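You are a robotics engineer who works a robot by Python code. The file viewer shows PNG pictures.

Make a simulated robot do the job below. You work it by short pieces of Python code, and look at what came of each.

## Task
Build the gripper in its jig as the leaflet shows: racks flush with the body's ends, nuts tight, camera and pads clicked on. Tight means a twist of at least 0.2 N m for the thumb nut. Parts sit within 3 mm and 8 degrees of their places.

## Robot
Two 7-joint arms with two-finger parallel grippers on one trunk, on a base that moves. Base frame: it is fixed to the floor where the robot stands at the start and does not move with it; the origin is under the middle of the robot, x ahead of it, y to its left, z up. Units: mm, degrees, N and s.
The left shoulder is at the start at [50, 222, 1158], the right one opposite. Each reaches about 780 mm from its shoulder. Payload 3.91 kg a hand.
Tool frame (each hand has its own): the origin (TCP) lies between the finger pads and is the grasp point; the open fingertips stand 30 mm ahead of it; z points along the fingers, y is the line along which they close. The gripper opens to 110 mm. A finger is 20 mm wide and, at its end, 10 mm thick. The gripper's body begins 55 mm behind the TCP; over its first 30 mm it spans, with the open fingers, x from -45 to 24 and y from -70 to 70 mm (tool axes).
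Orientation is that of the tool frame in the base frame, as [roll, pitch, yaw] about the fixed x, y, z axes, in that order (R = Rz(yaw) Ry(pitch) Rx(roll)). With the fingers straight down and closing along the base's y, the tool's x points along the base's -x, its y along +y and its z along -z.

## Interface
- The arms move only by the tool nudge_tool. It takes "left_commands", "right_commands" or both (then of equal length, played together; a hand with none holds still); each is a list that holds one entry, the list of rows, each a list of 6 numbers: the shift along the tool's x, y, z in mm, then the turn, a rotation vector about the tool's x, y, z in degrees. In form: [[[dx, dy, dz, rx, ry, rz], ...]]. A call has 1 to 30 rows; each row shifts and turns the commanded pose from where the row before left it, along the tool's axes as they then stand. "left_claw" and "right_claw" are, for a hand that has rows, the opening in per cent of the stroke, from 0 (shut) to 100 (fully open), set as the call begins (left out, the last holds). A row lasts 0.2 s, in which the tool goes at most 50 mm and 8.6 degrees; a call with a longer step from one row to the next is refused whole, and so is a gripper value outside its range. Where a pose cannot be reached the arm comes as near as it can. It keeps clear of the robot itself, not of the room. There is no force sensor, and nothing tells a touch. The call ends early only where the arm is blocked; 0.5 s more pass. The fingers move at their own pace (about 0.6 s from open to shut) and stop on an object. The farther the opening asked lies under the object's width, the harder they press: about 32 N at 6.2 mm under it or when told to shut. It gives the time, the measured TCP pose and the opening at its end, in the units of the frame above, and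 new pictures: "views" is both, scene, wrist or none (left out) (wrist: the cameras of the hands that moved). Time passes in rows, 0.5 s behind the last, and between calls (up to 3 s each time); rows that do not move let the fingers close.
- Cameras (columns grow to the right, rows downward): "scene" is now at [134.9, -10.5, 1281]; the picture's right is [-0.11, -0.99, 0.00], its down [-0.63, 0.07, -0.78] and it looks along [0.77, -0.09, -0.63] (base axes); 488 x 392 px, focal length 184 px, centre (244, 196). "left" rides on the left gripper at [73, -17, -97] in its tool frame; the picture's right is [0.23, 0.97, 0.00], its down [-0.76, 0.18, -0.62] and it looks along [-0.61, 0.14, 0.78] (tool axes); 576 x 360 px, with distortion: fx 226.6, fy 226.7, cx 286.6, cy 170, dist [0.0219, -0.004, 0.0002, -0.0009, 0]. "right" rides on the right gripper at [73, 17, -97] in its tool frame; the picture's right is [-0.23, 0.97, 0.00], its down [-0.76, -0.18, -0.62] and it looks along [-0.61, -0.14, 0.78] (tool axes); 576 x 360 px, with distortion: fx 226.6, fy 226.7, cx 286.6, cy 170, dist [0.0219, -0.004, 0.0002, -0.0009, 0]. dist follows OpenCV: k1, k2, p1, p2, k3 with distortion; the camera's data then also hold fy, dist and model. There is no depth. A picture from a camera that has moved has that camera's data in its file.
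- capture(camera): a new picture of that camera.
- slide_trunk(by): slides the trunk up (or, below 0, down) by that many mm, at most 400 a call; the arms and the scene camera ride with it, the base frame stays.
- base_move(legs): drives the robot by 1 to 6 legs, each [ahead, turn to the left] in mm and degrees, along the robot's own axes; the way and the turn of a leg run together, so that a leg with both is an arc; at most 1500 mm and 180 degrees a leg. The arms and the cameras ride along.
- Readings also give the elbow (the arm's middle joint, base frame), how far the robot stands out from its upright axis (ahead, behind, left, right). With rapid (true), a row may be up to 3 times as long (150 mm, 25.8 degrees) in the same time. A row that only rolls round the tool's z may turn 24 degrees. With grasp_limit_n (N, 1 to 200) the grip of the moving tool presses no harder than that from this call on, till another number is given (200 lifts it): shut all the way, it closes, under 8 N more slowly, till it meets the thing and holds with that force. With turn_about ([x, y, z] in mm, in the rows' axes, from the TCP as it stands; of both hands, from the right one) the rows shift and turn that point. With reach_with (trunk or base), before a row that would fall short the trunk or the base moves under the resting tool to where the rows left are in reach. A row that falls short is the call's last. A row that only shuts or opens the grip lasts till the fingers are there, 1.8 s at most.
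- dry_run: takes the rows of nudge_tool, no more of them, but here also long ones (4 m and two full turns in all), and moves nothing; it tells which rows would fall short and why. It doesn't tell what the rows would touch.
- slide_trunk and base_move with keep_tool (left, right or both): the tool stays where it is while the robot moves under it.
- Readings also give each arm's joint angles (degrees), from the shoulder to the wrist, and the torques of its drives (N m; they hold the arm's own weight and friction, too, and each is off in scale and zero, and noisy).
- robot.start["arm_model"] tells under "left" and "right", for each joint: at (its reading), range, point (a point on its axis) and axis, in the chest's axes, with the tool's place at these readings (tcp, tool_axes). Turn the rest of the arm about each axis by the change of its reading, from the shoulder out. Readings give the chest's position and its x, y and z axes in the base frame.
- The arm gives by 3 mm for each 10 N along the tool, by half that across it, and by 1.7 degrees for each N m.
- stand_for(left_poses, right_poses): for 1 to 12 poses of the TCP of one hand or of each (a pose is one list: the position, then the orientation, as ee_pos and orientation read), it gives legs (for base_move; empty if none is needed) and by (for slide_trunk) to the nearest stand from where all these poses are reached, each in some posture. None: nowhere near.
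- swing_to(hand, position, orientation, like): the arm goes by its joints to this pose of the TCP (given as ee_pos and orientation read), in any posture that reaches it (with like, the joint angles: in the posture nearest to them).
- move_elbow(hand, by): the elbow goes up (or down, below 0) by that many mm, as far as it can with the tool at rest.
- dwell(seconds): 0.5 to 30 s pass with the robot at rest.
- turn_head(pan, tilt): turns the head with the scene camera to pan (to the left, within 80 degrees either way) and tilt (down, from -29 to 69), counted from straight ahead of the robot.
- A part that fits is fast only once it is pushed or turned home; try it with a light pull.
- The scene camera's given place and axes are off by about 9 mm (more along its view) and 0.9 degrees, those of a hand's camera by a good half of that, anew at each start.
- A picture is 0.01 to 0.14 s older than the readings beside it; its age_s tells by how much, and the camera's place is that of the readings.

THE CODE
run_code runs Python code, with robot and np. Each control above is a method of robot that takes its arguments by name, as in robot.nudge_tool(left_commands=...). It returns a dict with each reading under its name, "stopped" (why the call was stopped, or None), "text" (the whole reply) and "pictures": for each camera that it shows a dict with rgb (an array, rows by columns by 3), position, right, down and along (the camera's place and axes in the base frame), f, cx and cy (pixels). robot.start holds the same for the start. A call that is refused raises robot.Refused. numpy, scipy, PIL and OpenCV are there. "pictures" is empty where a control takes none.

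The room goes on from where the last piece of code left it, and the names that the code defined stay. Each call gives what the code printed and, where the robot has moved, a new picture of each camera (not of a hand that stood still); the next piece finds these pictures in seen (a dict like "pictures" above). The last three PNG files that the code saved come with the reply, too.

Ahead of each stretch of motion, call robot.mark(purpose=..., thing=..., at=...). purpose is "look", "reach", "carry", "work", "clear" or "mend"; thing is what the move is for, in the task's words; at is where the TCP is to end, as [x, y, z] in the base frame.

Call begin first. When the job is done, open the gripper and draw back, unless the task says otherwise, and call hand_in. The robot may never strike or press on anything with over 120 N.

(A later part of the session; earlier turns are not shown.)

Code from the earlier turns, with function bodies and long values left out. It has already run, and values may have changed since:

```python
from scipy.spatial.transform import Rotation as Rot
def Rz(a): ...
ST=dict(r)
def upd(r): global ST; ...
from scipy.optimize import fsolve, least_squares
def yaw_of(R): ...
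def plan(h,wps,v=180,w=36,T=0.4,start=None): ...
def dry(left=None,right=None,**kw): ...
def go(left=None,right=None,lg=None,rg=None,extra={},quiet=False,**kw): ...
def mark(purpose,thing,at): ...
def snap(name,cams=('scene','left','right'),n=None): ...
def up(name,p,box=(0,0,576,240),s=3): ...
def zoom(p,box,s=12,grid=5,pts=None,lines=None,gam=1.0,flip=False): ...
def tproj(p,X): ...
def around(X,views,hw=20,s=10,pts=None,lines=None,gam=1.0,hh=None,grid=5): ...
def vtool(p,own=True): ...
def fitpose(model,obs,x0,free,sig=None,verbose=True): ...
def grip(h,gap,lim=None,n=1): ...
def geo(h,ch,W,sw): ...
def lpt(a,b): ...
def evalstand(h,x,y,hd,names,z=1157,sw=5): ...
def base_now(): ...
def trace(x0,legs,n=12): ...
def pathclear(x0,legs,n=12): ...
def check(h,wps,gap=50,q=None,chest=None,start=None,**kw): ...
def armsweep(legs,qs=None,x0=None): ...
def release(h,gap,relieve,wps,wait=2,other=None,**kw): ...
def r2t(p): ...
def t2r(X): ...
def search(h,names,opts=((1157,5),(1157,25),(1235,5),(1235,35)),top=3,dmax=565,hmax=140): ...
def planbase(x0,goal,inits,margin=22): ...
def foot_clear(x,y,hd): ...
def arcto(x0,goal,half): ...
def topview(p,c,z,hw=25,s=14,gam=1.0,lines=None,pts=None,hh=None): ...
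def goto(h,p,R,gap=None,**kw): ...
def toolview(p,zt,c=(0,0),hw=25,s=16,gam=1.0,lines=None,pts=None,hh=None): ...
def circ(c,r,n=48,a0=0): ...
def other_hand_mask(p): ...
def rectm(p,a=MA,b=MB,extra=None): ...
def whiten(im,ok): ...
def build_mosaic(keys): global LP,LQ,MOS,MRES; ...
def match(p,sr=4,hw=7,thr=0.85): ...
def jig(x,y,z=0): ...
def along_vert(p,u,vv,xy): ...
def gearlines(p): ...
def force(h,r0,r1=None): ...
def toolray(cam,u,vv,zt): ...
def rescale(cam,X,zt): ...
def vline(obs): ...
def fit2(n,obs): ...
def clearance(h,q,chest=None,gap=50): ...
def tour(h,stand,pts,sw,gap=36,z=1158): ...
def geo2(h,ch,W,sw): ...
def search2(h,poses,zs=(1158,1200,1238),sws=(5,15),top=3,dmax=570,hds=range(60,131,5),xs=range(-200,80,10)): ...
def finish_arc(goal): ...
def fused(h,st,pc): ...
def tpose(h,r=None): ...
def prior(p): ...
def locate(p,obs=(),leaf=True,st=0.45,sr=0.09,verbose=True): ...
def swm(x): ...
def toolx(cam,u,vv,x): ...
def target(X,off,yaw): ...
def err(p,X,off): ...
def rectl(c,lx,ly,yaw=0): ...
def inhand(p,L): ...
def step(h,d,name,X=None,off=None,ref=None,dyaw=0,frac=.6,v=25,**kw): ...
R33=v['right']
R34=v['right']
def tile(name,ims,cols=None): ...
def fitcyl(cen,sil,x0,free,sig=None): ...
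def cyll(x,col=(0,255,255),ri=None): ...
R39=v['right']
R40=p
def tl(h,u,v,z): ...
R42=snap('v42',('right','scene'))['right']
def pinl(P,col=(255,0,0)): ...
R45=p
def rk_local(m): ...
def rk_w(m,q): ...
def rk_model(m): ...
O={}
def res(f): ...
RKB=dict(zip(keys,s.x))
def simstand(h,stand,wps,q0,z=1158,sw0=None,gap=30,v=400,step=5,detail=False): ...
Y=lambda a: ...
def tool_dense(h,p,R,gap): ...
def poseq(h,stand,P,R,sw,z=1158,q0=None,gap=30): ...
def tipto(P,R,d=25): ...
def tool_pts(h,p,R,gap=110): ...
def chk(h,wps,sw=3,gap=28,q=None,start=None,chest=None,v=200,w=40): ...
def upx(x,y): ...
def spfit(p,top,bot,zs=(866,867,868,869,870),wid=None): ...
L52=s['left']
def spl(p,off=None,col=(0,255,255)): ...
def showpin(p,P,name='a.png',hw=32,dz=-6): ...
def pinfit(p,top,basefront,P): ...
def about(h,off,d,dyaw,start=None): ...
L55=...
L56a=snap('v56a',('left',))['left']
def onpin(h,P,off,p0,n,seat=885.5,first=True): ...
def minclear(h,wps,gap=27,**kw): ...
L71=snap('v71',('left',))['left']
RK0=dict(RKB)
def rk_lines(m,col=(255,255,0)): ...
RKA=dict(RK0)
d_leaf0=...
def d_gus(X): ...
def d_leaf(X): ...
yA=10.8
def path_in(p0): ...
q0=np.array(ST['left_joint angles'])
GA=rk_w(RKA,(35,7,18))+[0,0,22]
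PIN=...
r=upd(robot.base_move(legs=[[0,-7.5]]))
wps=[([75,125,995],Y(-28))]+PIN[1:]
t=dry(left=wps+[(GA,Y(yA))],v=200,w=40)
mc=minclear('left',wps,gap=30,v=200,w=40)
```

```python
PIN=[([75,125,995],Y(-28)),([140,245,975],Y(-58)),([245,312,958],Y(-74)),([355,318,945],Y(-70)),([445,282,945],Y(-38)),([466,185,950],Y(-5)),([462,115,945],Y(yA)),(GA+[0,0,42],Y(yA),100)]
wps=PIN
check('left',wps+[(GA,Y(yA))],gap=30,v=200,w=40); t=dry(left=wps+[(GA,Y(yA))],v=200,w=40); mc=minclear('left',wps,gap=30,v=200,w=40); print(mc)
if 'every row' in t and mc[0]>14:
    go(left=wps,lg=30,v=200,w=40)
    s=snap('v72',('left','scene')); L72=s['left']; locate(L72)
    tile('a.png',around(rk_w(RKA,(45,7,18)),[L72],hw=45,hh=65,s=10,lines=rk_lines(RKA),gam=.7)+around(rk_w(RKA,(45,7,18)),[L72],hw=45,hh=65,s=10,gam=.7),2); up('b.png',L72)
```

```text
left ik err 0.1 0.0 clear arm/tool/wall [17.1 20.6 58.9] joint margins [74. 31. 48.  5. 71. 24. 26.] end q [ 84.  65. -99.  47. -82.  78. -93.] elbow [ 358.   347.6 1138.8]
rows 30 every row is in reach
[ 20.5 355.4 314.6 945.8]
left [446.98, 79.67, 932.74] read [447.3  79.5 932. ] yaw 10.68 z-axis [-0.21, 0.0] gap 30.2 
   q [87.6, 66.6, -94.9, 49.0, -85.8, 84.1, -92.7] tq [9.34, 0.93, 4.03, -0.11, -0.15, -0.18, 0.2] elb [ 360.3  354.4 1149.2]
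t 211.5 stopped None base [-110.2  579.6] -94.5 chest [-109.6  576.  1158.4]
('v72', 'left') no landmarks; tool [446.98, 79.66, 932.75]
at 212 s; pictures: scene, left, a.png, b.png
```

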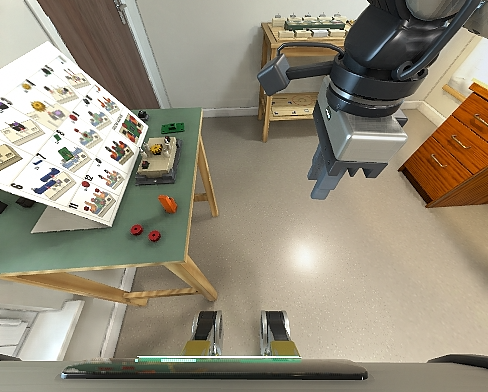

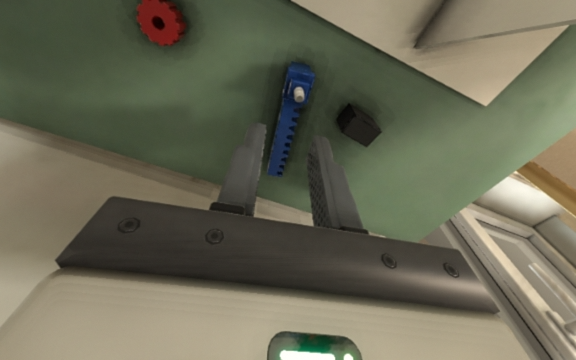

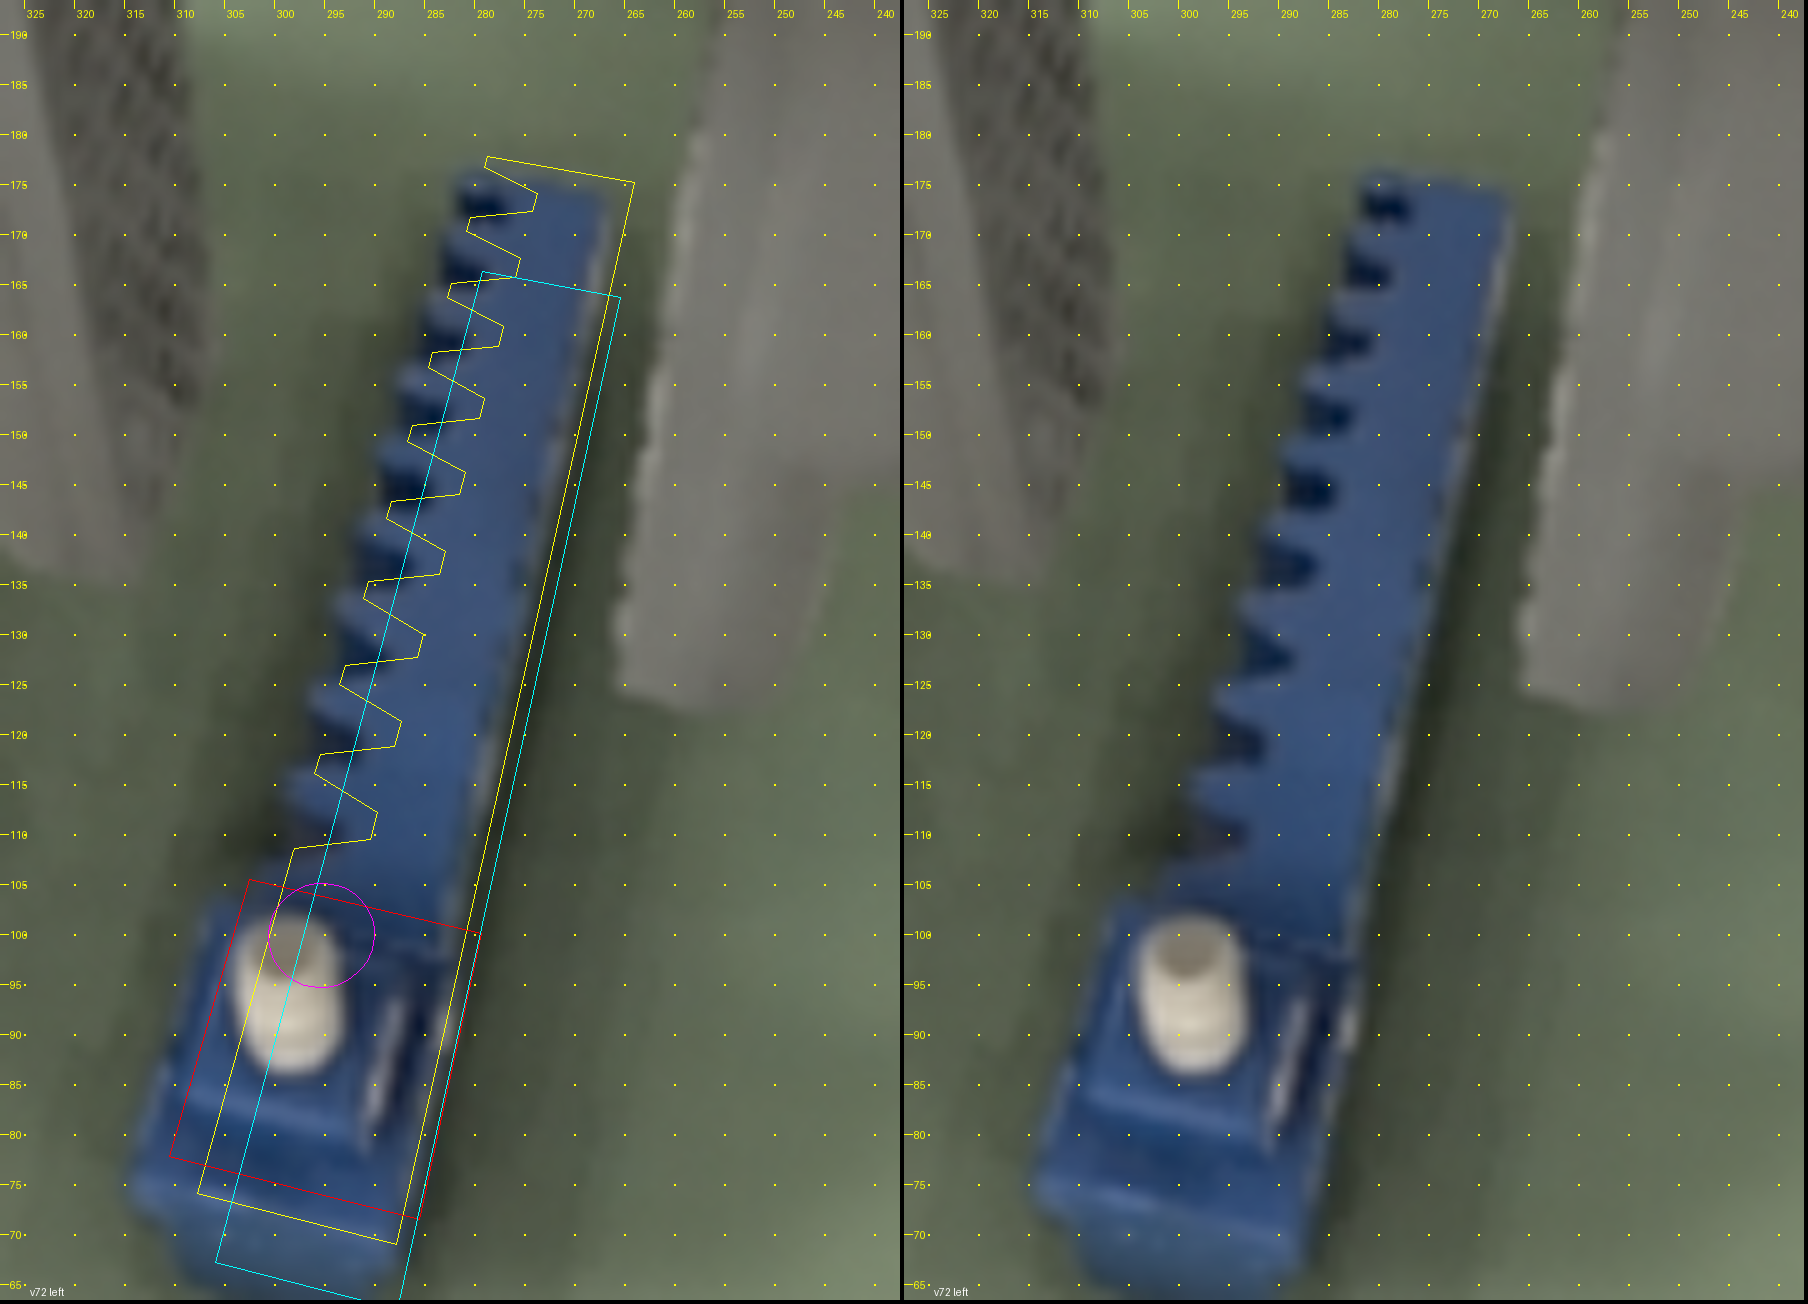

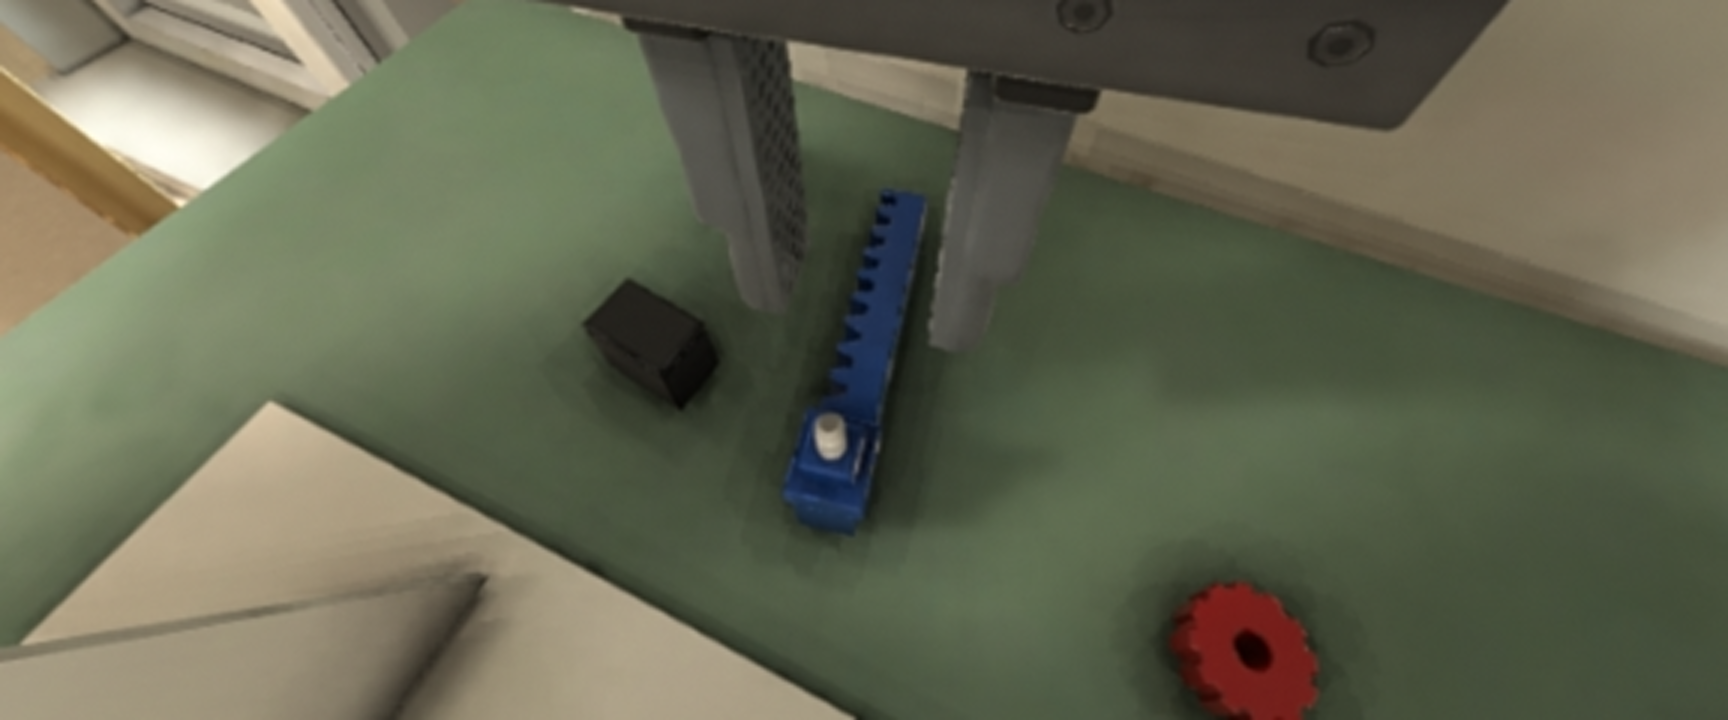

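```python
o72=dict(eT=(281.8,176.3),eB=(267.0,174.2),g8=(276.8,172.4),g7=(278.9,165.8),g6=(280.7,159.0),g5=(282.5,151.8),g4=(284.3,144.2),g3=(286.3,136.5),g2=(288.5,127.7),g1=(291,119.2),g0=(293.2,110),pT=(314.8,75),pB=(288.3,68.6),qT=(306.8,103.6),qB=(282.5,97.6),stud=(299.2,98.7))
obs=[(L72,k,*v) for k,v in o72.items()]
m=fitpose(rk_model,obs,RKA,['x','y','yaw','z'])
RKA['z']=851
m2=fitpose(rk_model,obs,RKA,['x','y','yaw','z'],sig={'z':.5})
tp,tR=vtool(L72); G=rk_w(m2,(34.5,7.05,18))+[0,0,21.7]; print(G-tp,m2['yaw']-yaw_of(tR))
```

```text
{'x': '409.98+-0.15', 'y': '66.65+-0.12', 'yaw': '11.23+-0.10', 'z': '851.85+-0.34'} res [ 0.   0.9 -0.   0.4  0.2  0.2 -0.2  0.1 -0.2 -0.  -0.1 -0.1  0.1 -0.1  0.1 -0.5  0.1 -0.1 -0.1 -0.6  0.2 -0.8 -0.4  0.3  0.7  0.6 -0.6  0.   0.1  0.8  0.1
 -0.9]
{'x': '410.09+-0.13', 'y': '66.71+-0.11', 'yaw': '11.22+-0.10', 'z': '851.58+-0.28'} res [ 0.   0.8 -0.   0.3  0.2  0.1 -0.2  0.1 -0.2 -0.1 -0.1 -0.1  0.1 -0.2  0.2 -0.5  0.1 -0.1 -0.1 -0.6  0.2 -0.8 -0.5  0.4  0.7  0.6 -0.7  0.1  0.1  0.8  0.
 -0.8]
[ -4.4   0.7 -41.5] 0.5711419801618529
at 212 s; pictures: none, as the robot has not moved
```

```python
RKA=m2; p0,R0=tpose('left'); d=G-tp+[0.5,0.1,0]
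check('left',[(p0+d,R0)],gap=30,v=60)
p,e=step('left',d,'v73',v=60,frac=.5,dyaw=.55,ref=L72); L73=p
tile('a.png',around(rk_w(RKA,(40,7,18)),[p],hw=40,hh=68,s=10,lines=rk_lines(RKA),gam=.7)+around(rk_w(RKA,(40,7,18)),[p],hw=40,hh=68,s=10,gam=.7),2)
```

```text
left ik err 0.0 0.0 clear arm/tool/wall [18.8 33.3 76.5] joint margins [82. 80. 51. 47. 78. 31. 79.] end q [ 82.  66. -96.  49. -84.  78. -92.] elbow [ 360.3  351.  1137.5]
left [442.87, 79.21, 890.94] read [443.5  78.6 890.8] yaw 11.19 z-axis [-0.25, 0.05] gap 30.2 
   q [81.8, 65.4, -95.1, 48.0, -84.0, 78.5, -92.2] tq [9.36, 1.39, 3.9, -0.77, -0.02, -0.15, 0.13] elb [ 358.2  349.8 1136.9]
t 212.9 stopped None base [-110.2  579.6] -94.5 chest [-109.6  576.  1158.4]
('v73', 'left') no landmarks; tool [442.88, 79.22, 890.94]
force ([-0.0, -0.3, -0.1], 0.05)
at 213 s; pictures: scene, left, a.png
```

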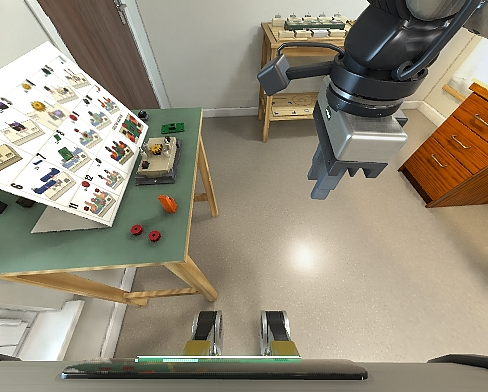

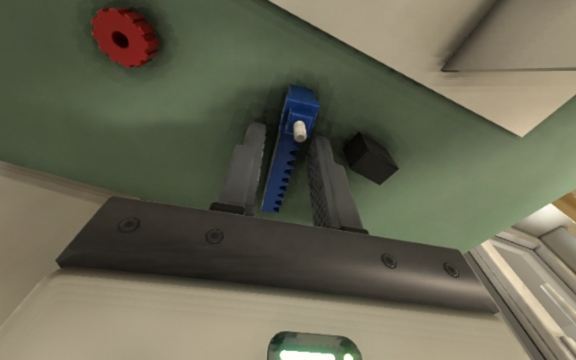

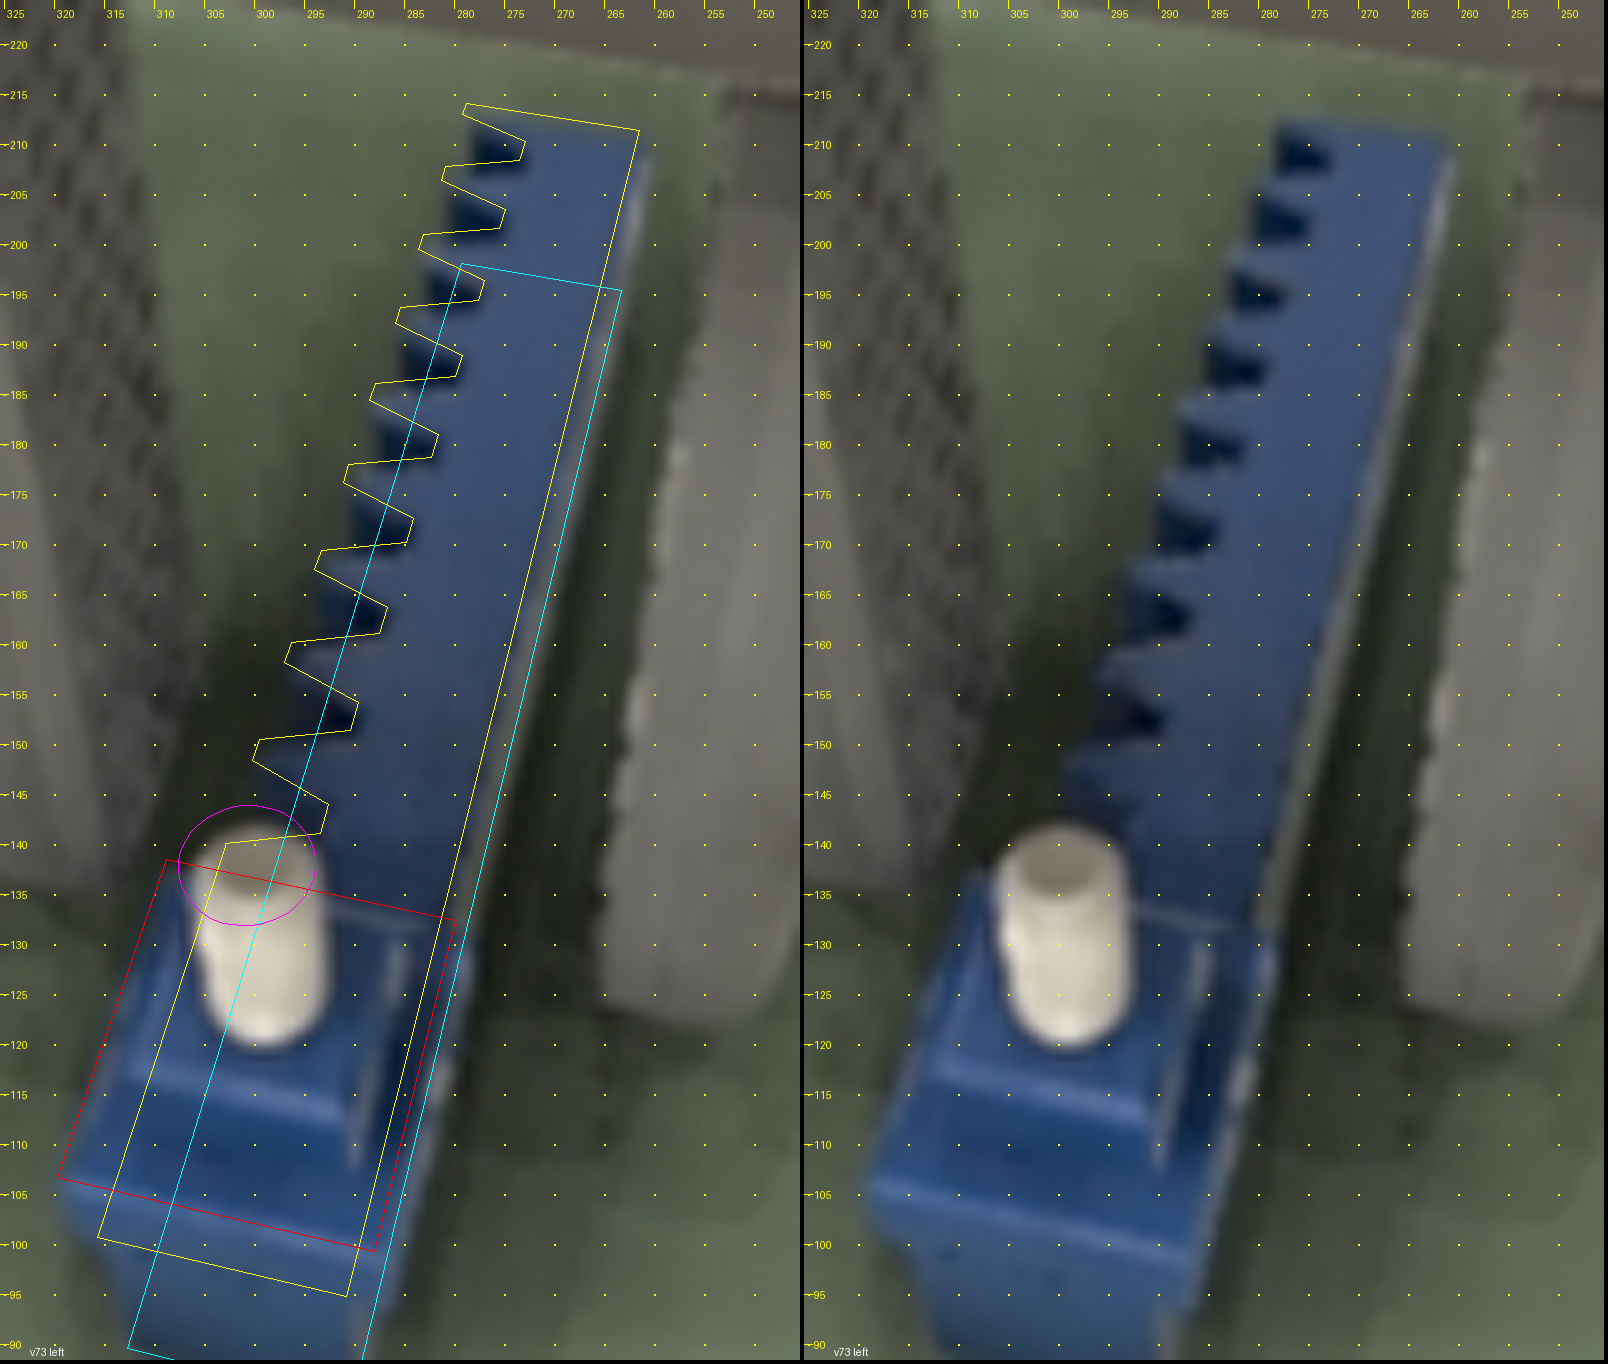

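```python
grip('left',0)
L74=snap('v74',('left',))['left']; locate(L74); print(force('left',L73['st']))
tile('a.png',around(rk_w(RKA,(32,7,18)),[L74],hw=34,hh=72,s=12,lines=rk_lines(RKA),gam=.7)+around(rk_w(RKA,(32,7,18)),[L74],hw=34,hh=72,s=12,gam=.6),2)
```

```text
left [442.57, 78.87, 890.95] read [443.5  78.6 890.7] yaw 11.19 z-axis [-0.27, 0.06] gap 13.2 
   q [81.8, 65.3, -95.0, 48.0, -84.0, 78.5, -92.3] tq [9.41, 1.94, 4.01, -0.61, -0.1, -0.12, 0.18] elb [ 358.2  349.8 1136.9]
t 213.6 stopped None base [-110.2  579.6] -94.5 chest [-109.6  576.  1158.4]
('v74', 'left') no landmarks; tool [442.57, 78.87, 890.95]
([-0.3, -0.2, -0.5], -0.05)
at 214 s; pictures: scene, left, a.png
```

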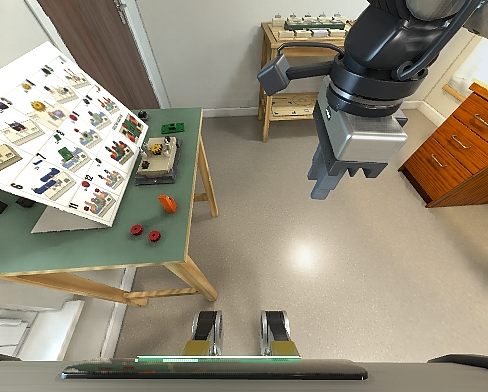

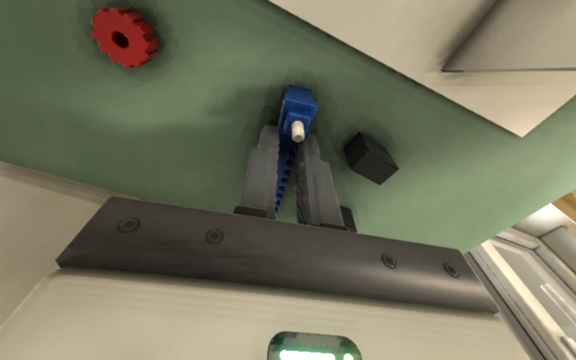

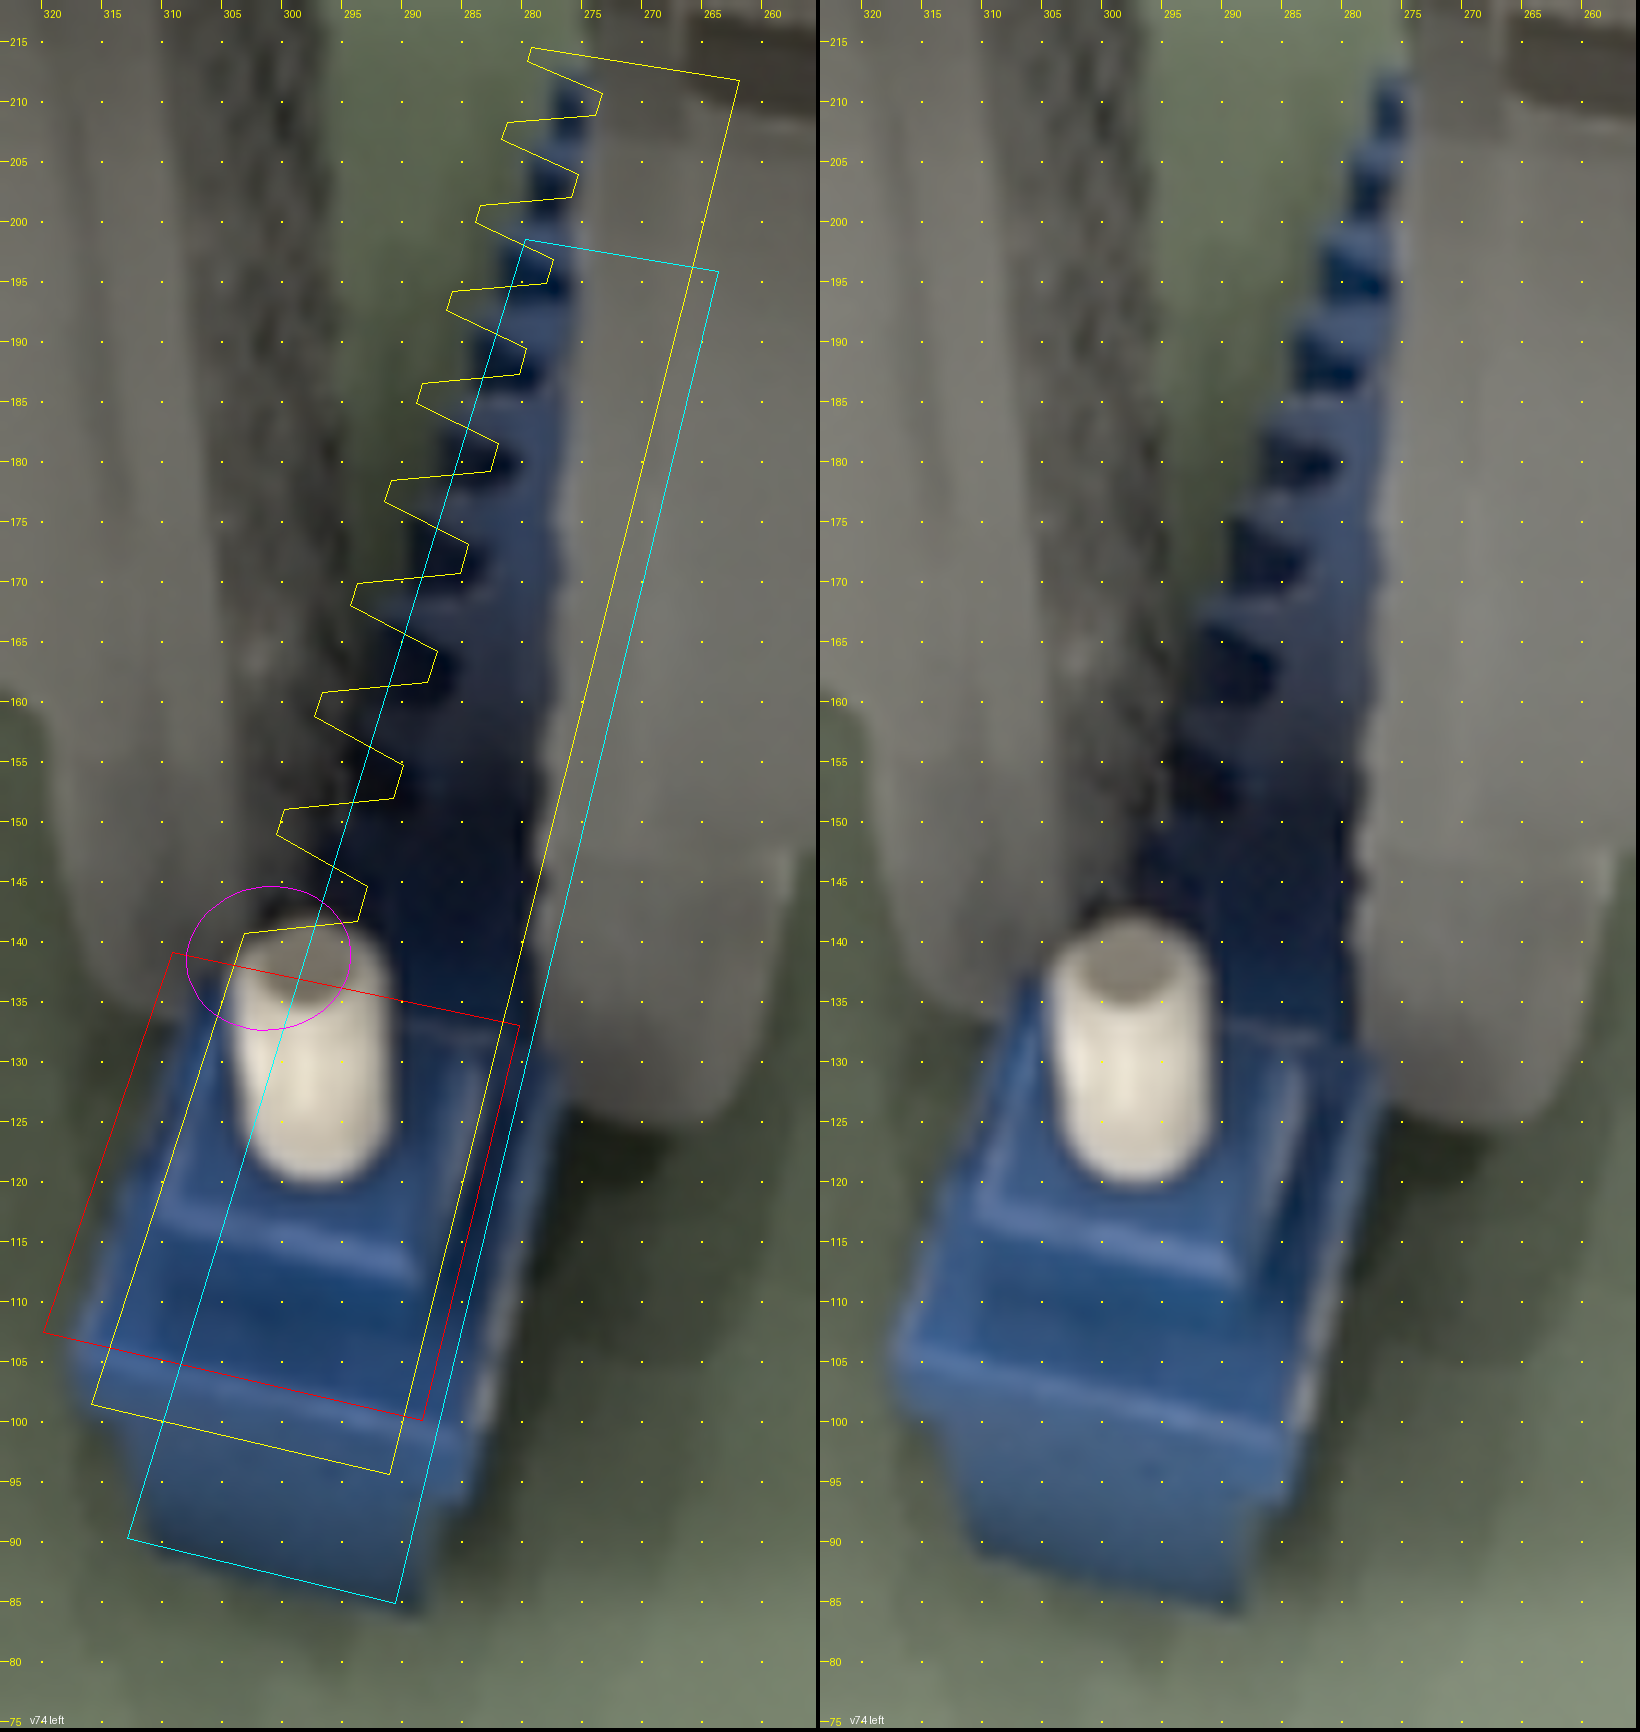

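```python
o73=dict(g1=(289.5,152.5),g2=(286.7,162.6),g3=(284,171.2),g4=(281.5,179.6),g5=(279.2,187.4),g6=(277.3,195),g7=(275,202.2),g8=(272.8,209),eT=(278.2,212.6),eB=(260.8,210.3),pT=(319.5,106),pB=(286.7,98.5),stud=(299.8,138))
o74=dict(pT=(317.6,106),pB=(284.8,98.5),hB0=(288.2,83.7),hT0=(310.5,89.3),stud=(297.7,138),g2=(285.6,162.5),g3=(283,171),g4=(280.6,179.7),g5=(278.3,187.6),g6=(276,194.8),eT=(277.3,212.3),qB=(277.5,131))
SETS=[(R39,O['39'],RKB),(R33,O['33'],RKB),(R34,O['34'],RKB),(R40,O['40'],RKB),(L72,o72,RKA),(L73,o73,RKA),(L74,o74,RKA)]
sk=['L','H','W','Wr','g0','t0','t1','Lp','hp','ss','ts','zs']
def res(f):
    r=[]; sh=dict(zip(sk,f)); P=f[len(sk):].reshape(-1,4)
    for (p,o,m0),x in zip(SETS,P):
        m=dict(RK0); m.update(sh); m.update(x=x[0],y=x[1],z=x[2],yaw=x[3]); M=rk_model(m)
        r+=list(((tproj(p,np.array([M[n] for n in o]))-np.array(list(o.values())))/.35).ravel()); r.append((x[2]-851)/1.2)
    return np.array(r)
s=least_squares(res,np.r_[[RK0[k] for k in sk],np.ravel([[m['x'],m['y'],851,m['yaw']] for _,_,m in SETS])],loss='soft_l1'); sd=np.sqrt(np.diag(np.linalg.pinv(s.jac.T@s.jac)))
print({k:'%.2f+-%.2f'%(v,e) for k,v,e in zip(sk,s.x,sd)},np.sqrt((s.fun**2).mean())); P=s.x[len(sk):].reshape(-1,4); print(np.round(P,2)); print(np.round(sd[len(sk):].reshape(-1,4)[-1],2))
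RK0.update(zip(sk,s.x)); mA=dict(RK0); mA.update(x=P[-1,0],y=P[-1,1],z=P[-1,2],yaw=P[-1,3])
tp,tR=vtool(L74); print('yaw rel',mA['yaw']-yaw_of(tR),'back face at head, tip in tool',[np.round(tR.T@(rk_w(mA,q)-tp),2) for q in ((0,0,0),(35,0,18),(35,RK0['W'],18),(76,0,0))])
```

```text
{'L': '95.97+-0.27', 'H': '17.85+-0.29', 'W': '14.16+-0.10', 'Wr': '8.75+-0.09', 'g0': '28.81+-0.16', 't0': '-1.69+-0.11', 't1': '15.64+-0.14', 'Lp': '19.44+-0.15', 'hp': '7.28+-0.30', 'ss': '10.35+-0.26', 'ts': '7.07+-0.19', 'zs': '44.19+-0.60'} 1.0565767127204817
[[ 442.1 -172.5  849.5 -101.2]
 [ 442.5 -173.1  850.  -101.2]
 [ 443.  -173.1  849.6 -101.4]
 [ 441.3 -173.1  850.7 -101.3]
 [ 410.1   66.7  851.6   11.2]
 [ 410.2   66.3  851.2   11.2]
 [ 410.2   65.2  851.2   11.3]]
[0.2 0.2 0.5 0.1]
yaw rel 0.1965677914826287 back face at head, tip in tool [array([34.2, -7.3, 39.8]), array([-0.7, -7.1, 21.7]), array([-0.7,  7. , 21.8]), array([-41.8,  -7. ,  39.6])]
at 214 s; pictures: none, as the robot has not moved
```

```python
def gearl(c,a0=0,Ro=16.9,Rr=11.9,col=(255,0,0)):
    P=[]
    for k in range(12):
        a=np.radians(a0+30*k); u=np.array([np.cos(a),np.sin(a),0]); w=np.array([-np.sin(a),np.cos(a),0])
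        for r,t in ((Rr,-1.9),(14.6,-1.7),(Ro,-.8),(Ro,.8),(14.6,1.7),(Rr,1.9)): P.append(np.array(c)+u*r+w*t)
    return [(P+P[:1],col)]
GC=np.array([103.9,-3.9,903.9])
ims=[topview(p,GC,GC[2],hw=22,s=14,lines=gearl(GC)) for p in (R42,R45,L52,L56a,L71,L55)]
tile('a.png',ims,3)
```

```text
at 214 s; pictures: a.png
```

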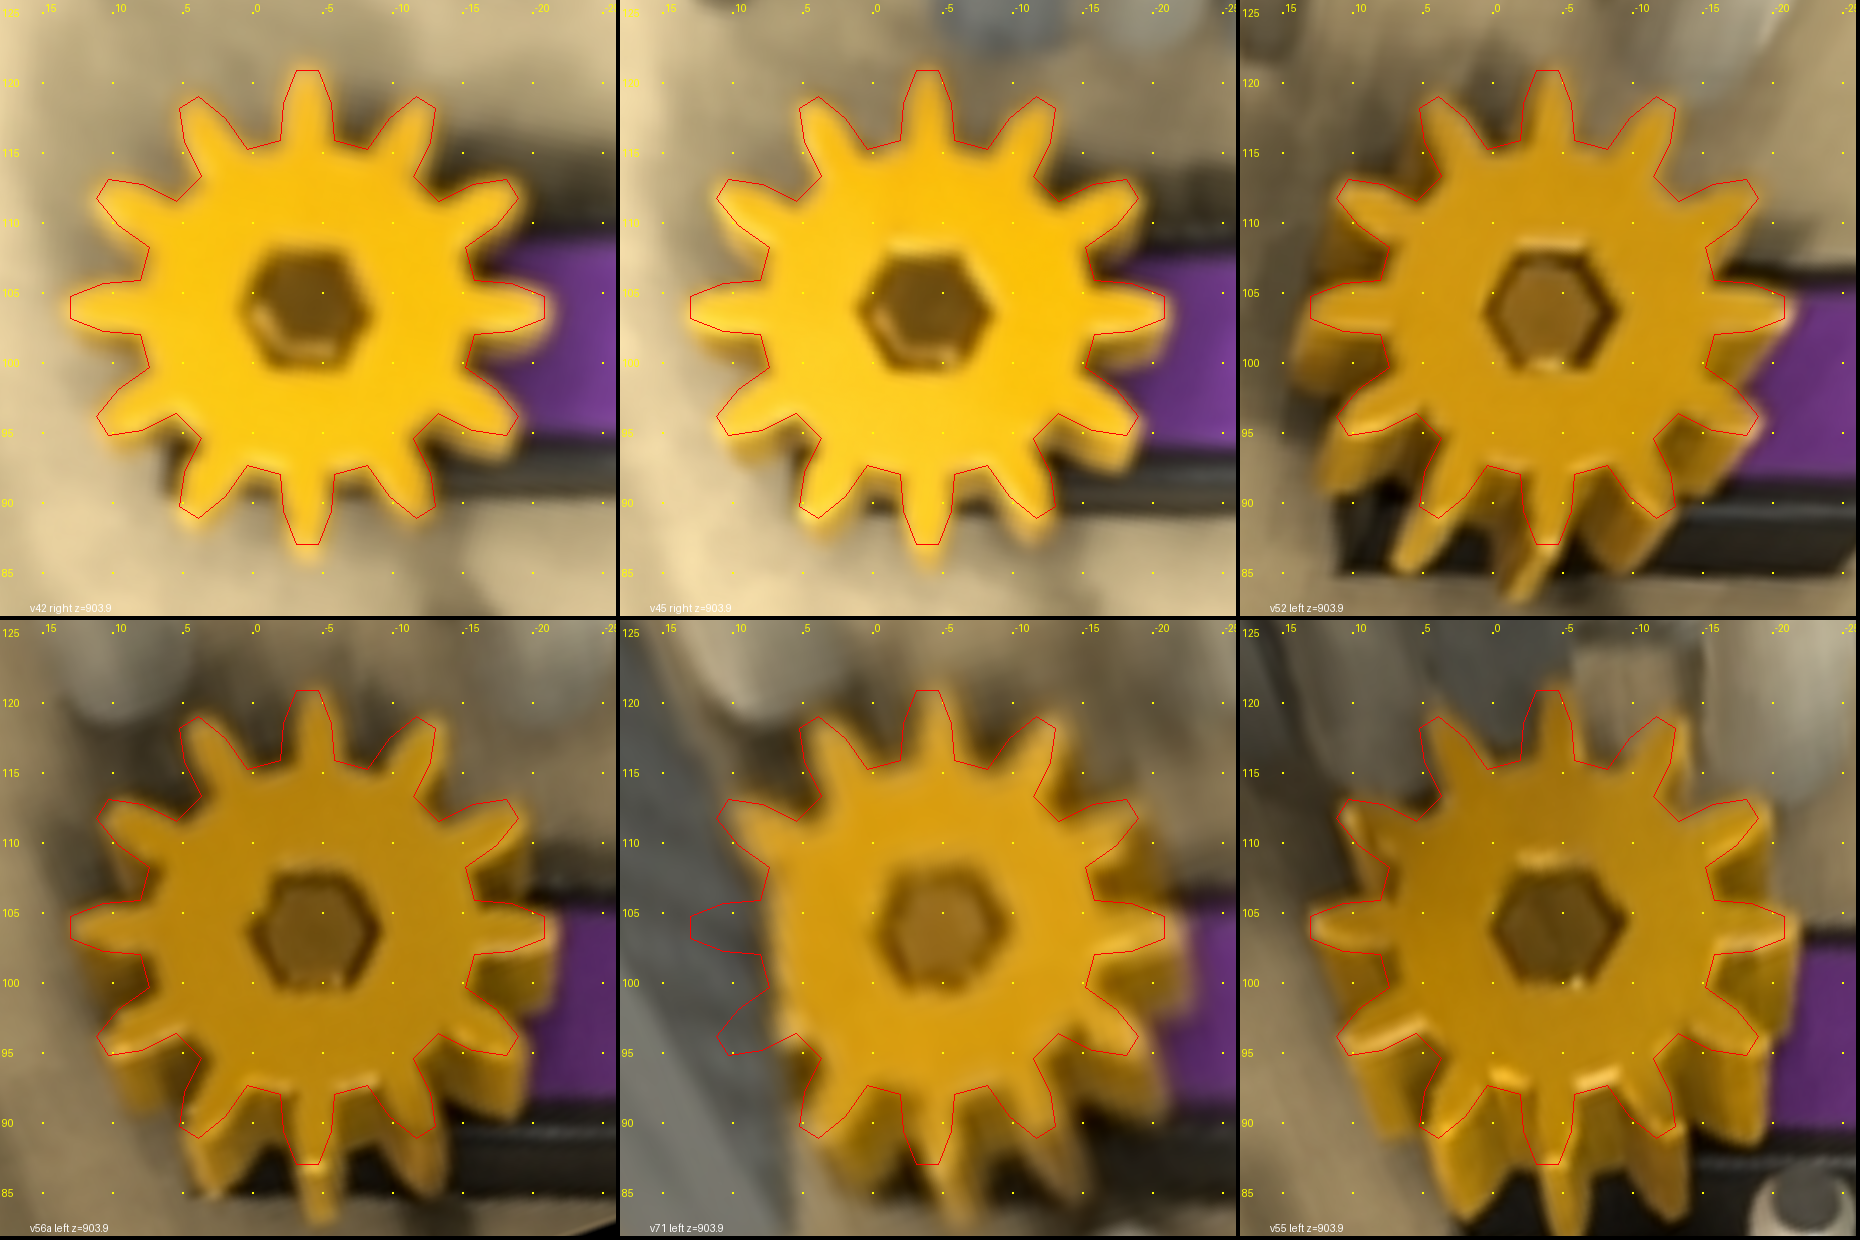

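```python
GC=np.array([103.9,-4.15,903.9]); ZB=886.8
tp,tR=vtool(L74); sM=RK0['g0']+6*RK0['p']
offR=tR.T@(rk_w(mA,(sM,0,0))-tp); RrelA=tR.T@Rz(mA['yaw']); print(offR)
XR=np.array([GC[0]+26.35,GC[1],ZB]); Rg=Rz(89.85)@RrelA.T; Tg=XR-Rg@offR; print(Tg,yaw_of(Rg))
p0,R0=tpose('left')
wps=[(p0+[3,1,42],R0,100),([460,115,948],Y(yA)),([466,185,952],Y(-5)),([445,282,948],Y(-38)),([355,318,948],Y(-70)),([245,314,960],Y(-72)),([135,240,982],Y(-45)),([95,110,995],Y(15)),([112,-30,988],Y(78)),(Tg+[-3,0,48],Rg),(Tg+[-3,0,26],Rg,80)]
check('left',wps,gap=14,v=200,w=40); t=dry(left=wps,v=200,w=40); mc=minclear('left',wps,gap=14,v=200,w=40); print(mc)
A=plan('left',wps,v=200,w=40); cc=[]
for b in A[::3]:
    R=Rot.from_quat(b[3:]).as_matrix(); X=b[:3]+np.array([[x,y,z] for x in(-62,-30,35) for y in(-8,8) for z in(22,40)])@R.T; cc.append((d_leaf(X).min(),*b[:3]))
print('rack-leaflet',np.round(min(cc),1))
if 'every row' in t and mc[0]>14 and min(cc)[0]>14:
    mark('carry','rack',Tg)
    go(left=wps,v=200,w=40)
    s=snap('v75',('left','scene')); L75=s['left']; locate(L75); e=err(L75,XR,offR); up('b.png',L75)
```

```text
[-41.7  -7.   39.6]
[123.  -45.7 926.5] 89.65343220851737
left ik err 0.1 0.0 clear arm/tool/wall [17.2 21.2 58.9] joint margins [76. 31. 52.  4. 72. 23. 26.] end q [ 89.  28. -92.  46. -89.  88.  22.] elbow [ 210.7  229.  1153.5]
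rows 40 every row is in reach
[ 20.5 352.3 315.2 949. ]
rack-leaflet [  0.2 191.6 278.1 970.7]
at 214 s; pictures: scene
```

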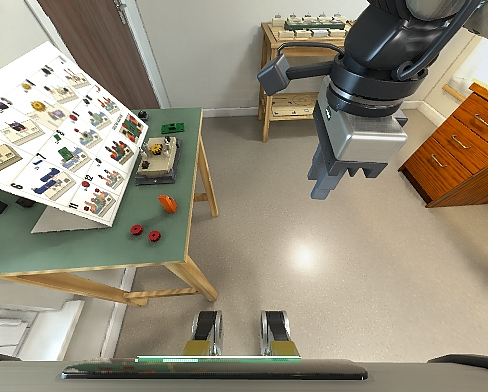

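```python
def partclear(h,wps,pts,**kw):
    A=plan(h,wps,**kw); cc=[]
    for b in A[::2]:
        X=b[:3]+np.array(pts,float)@Rot.from_quat(b[3:]).as_matrix().T; cc.append((d_leaf(X).min(),*b[:3]))
    return np.round(min(cc),1)
rkpts=[[x,y,z] for x in(-62,-45,-30,0,35) for y in(-8,8) for z in(22,31,40)]
wps=[(p0+[3,1,42],R0,100),([460,115,948],Y(yA)),([466,185,952],Y(-5)),([445,282,948],Y(-38)),([355,318,950],Y(-72)),([255,315,972],Y(-80)),([185,290,988],Y(-78)),([120,215,998],Y(-52)),([95,100,998],Y(12)),([112,-30,988],Y(78)),(Tg+[-3,0,48],Rg),(Tg+[-3,0,26],Rg,80)]
check('left',wps,gap=14,v=200,w=40); t=dry(left=wps,v=200,w=40); mc=minclear('left',wps,gap=14,v=200,w=40); pc=partclear('left',wps,rkpts,v=200,w=40); print(mc,pc)
if 'every row' in t and mc[0]>14 and pc[0]>14:
    mark('carry','rack',Tg)
    go(left=wps,v=200,w=40)
    s=snap('v75',('left','scene')); L75=s['left']; locate(L75); e=err(L75,XR,offR); up('b.png',L75)
```

```text
left ik err 0.1 0.0 clear arm/tool/wall [17.2 21.2 58.9] joint margins [77. 31. 52.  3. 72. 21. 23.] end q [ 89.  28. -91.  46. -90.  88.  22.] elbow [ 210.7  229.  1152.3]
rows 43 every row is in reach
[ 21.  360.5 314.1 950.7] [ 12.1 211.5 299.2 981.9]
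at 214 s; pictures: scene
```

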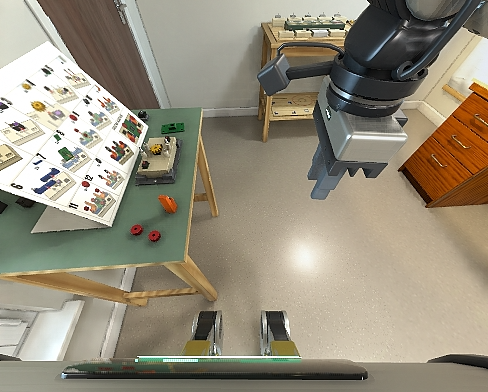

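```python
wps[6]=([188,296,990],Y(-80))
t=dry(left=wps,v=200,w=40); mc=minclear('left',wps,gap=14,v=200,w=40); pc=partclear('left',wps,rkpts,v=200,w=40); print(mc,pc)
if 'every row' in t and mc[0]>14 and pc[0]>12:
    mark('carry','rack',Tg)
    go(left=wps,v=200,w=40)
    s=snap('v75',('left','scene')); L75=s['left']; locate(L75); e=err(L75,XR,offR); up('b.png',L75)
```

```text
rows 43 every row is in reach
[ 21.  360.5 314.1 950.7] [ 15.3 209.4 301.2 984.1]
left [119.76, -46.29, 951.88] read [119.9 -46.6 951.7] yaw 89.57 z-axis [0.33, -0.41] gap 13.2 
   q [89.1, 28.0, -92.3, 45.8, -89.0, 87.3, 21.9] tq [14.67, -0.84, 3.35, -0.25, -0.15, -0.14, 0.07] elb [ 209.6  230.3 1151.9]
t 222.9 stopped None base [-110.2  579.6] -94.5 chest [-109.1  575.9 1158.6]
('v75', 'left') n 64 corr [-0.3  0.3  0.1] rms 0.18 pts [] tool [119.32, -45.79, 952.17]
part at [126.76, -4.31, 912.42] yaw 89.67 error [3.49, 0.16, -25.62]
at 223 s; pictures: scene, left, b.png
```

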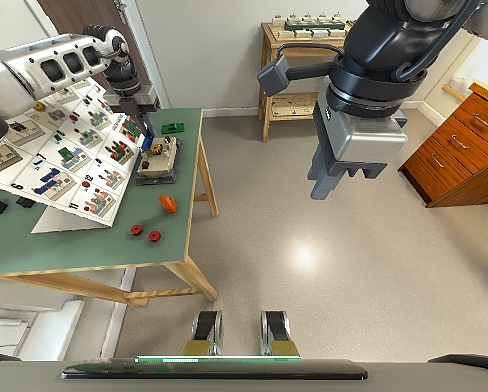

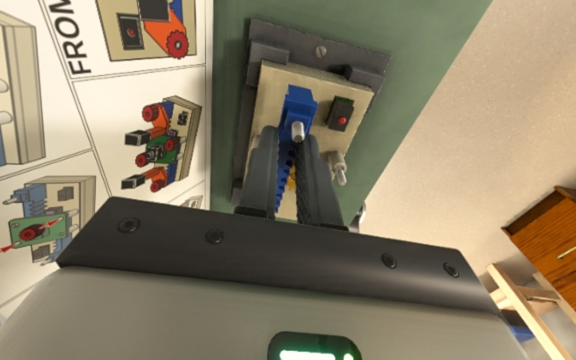

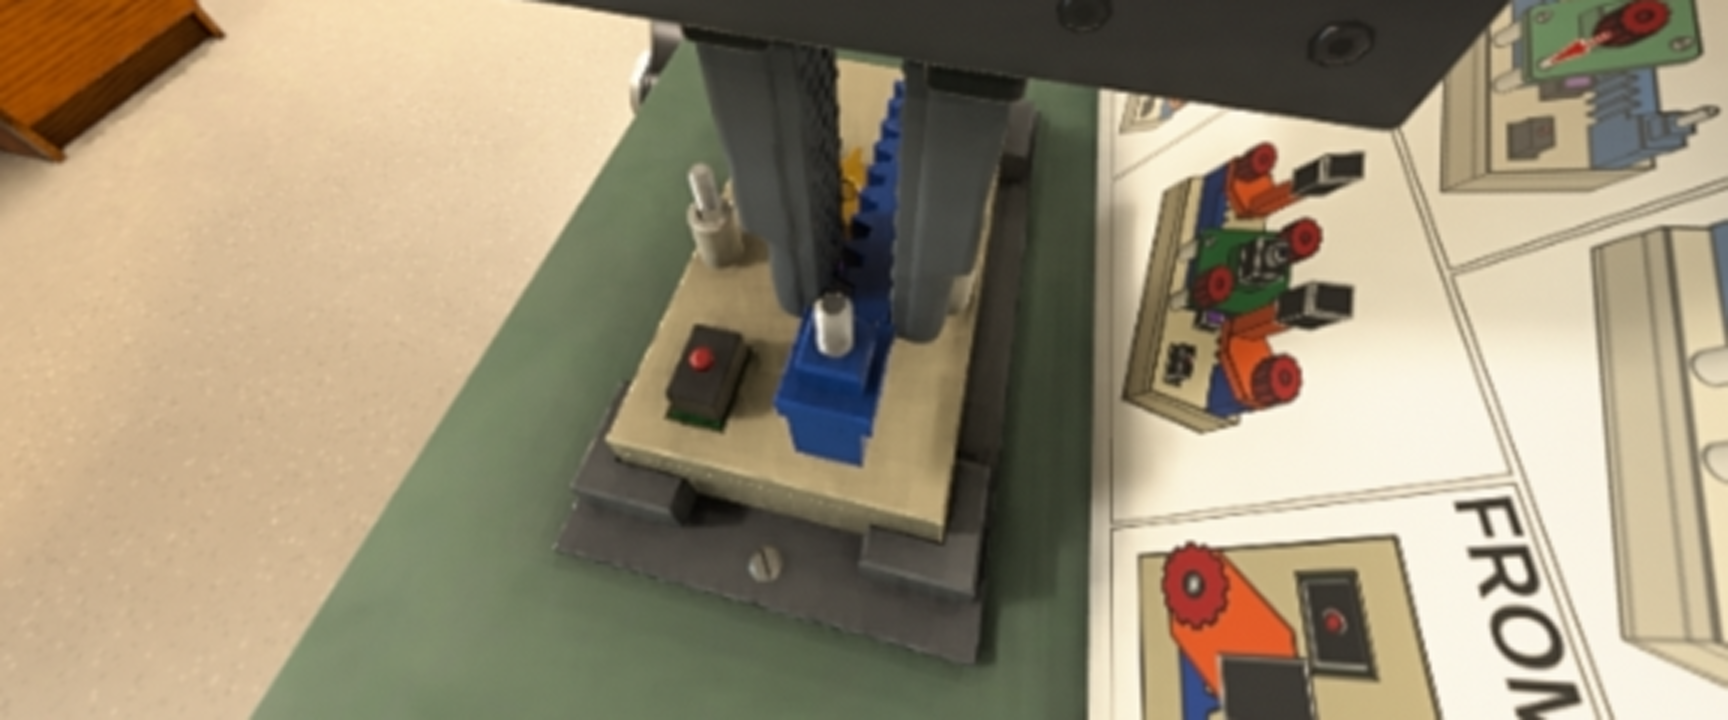

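```python
def rk_inhand(p,off=None,Rrel=None,s=None):
    off=offR if off is None else off; Rrel=RrelA if Rrel is None else Rrel
    tp,tR=vtool(p); Rw=tR@Rrel; o=tp+tR@off-Rw@[sM,0,0]
    m=dict(RK0); m.update(x=0,y=0,z=0,yaw=0)
    return [([o+Rw@q for q in ln],c) for ln,c in rk_lines(m)]
JC2=np.array([103.9,-4.0]); JY=-0.15
def J(x,y,z): return np.r_[JC2+Rz(JY)[:2,:2]@[x,y],z]
def jigl():
    L=[([J(-42,-76,ZB),J(42,-76,ZB),J(42,76,ZB),J(-42,76,ZB),J(-42,-76,ZB)],(0,255,0))]
    for sx in(-1,1):
        for sy in(-1,1):
            L+=[(circ(J(33.5*sx,17*sy,ZB+18),6.5),(0,255,0)),(circ(J(33.5*sx,17*sy,ZB),6.5),(0,160,0)),(circ(J(33.5*sx,17*sy,923 if sx*sy>0 else 913),2.5),(0,255,0))]
    hexa=circ(GC,4.9,6,30)
    return L+gearl(GC,col=(255,255,255))+[(hexa,(255,255,255))]
def showrack(p,name='a.png'):
    tile(name,[zoom(p,(245,52,385,222),s=10,lines=[(tproj(p,l),c) for l,c in jigl()+rk_inhand(p)],gam=.75,flip=True)],1)
showrack(L75)
tile('b.png',[zoom(L75,(270,150,305,220),s=20,gam=.7,flip=True),zoom(L75,(270,150,305,220),s=20,gam=.7,flip=True,lines=[(tproj(L75,l),c) for l,c in jigl()+rk_inhand(L75)])],2)
```

```text
at 223 s; pictures: a.png, b.png
```

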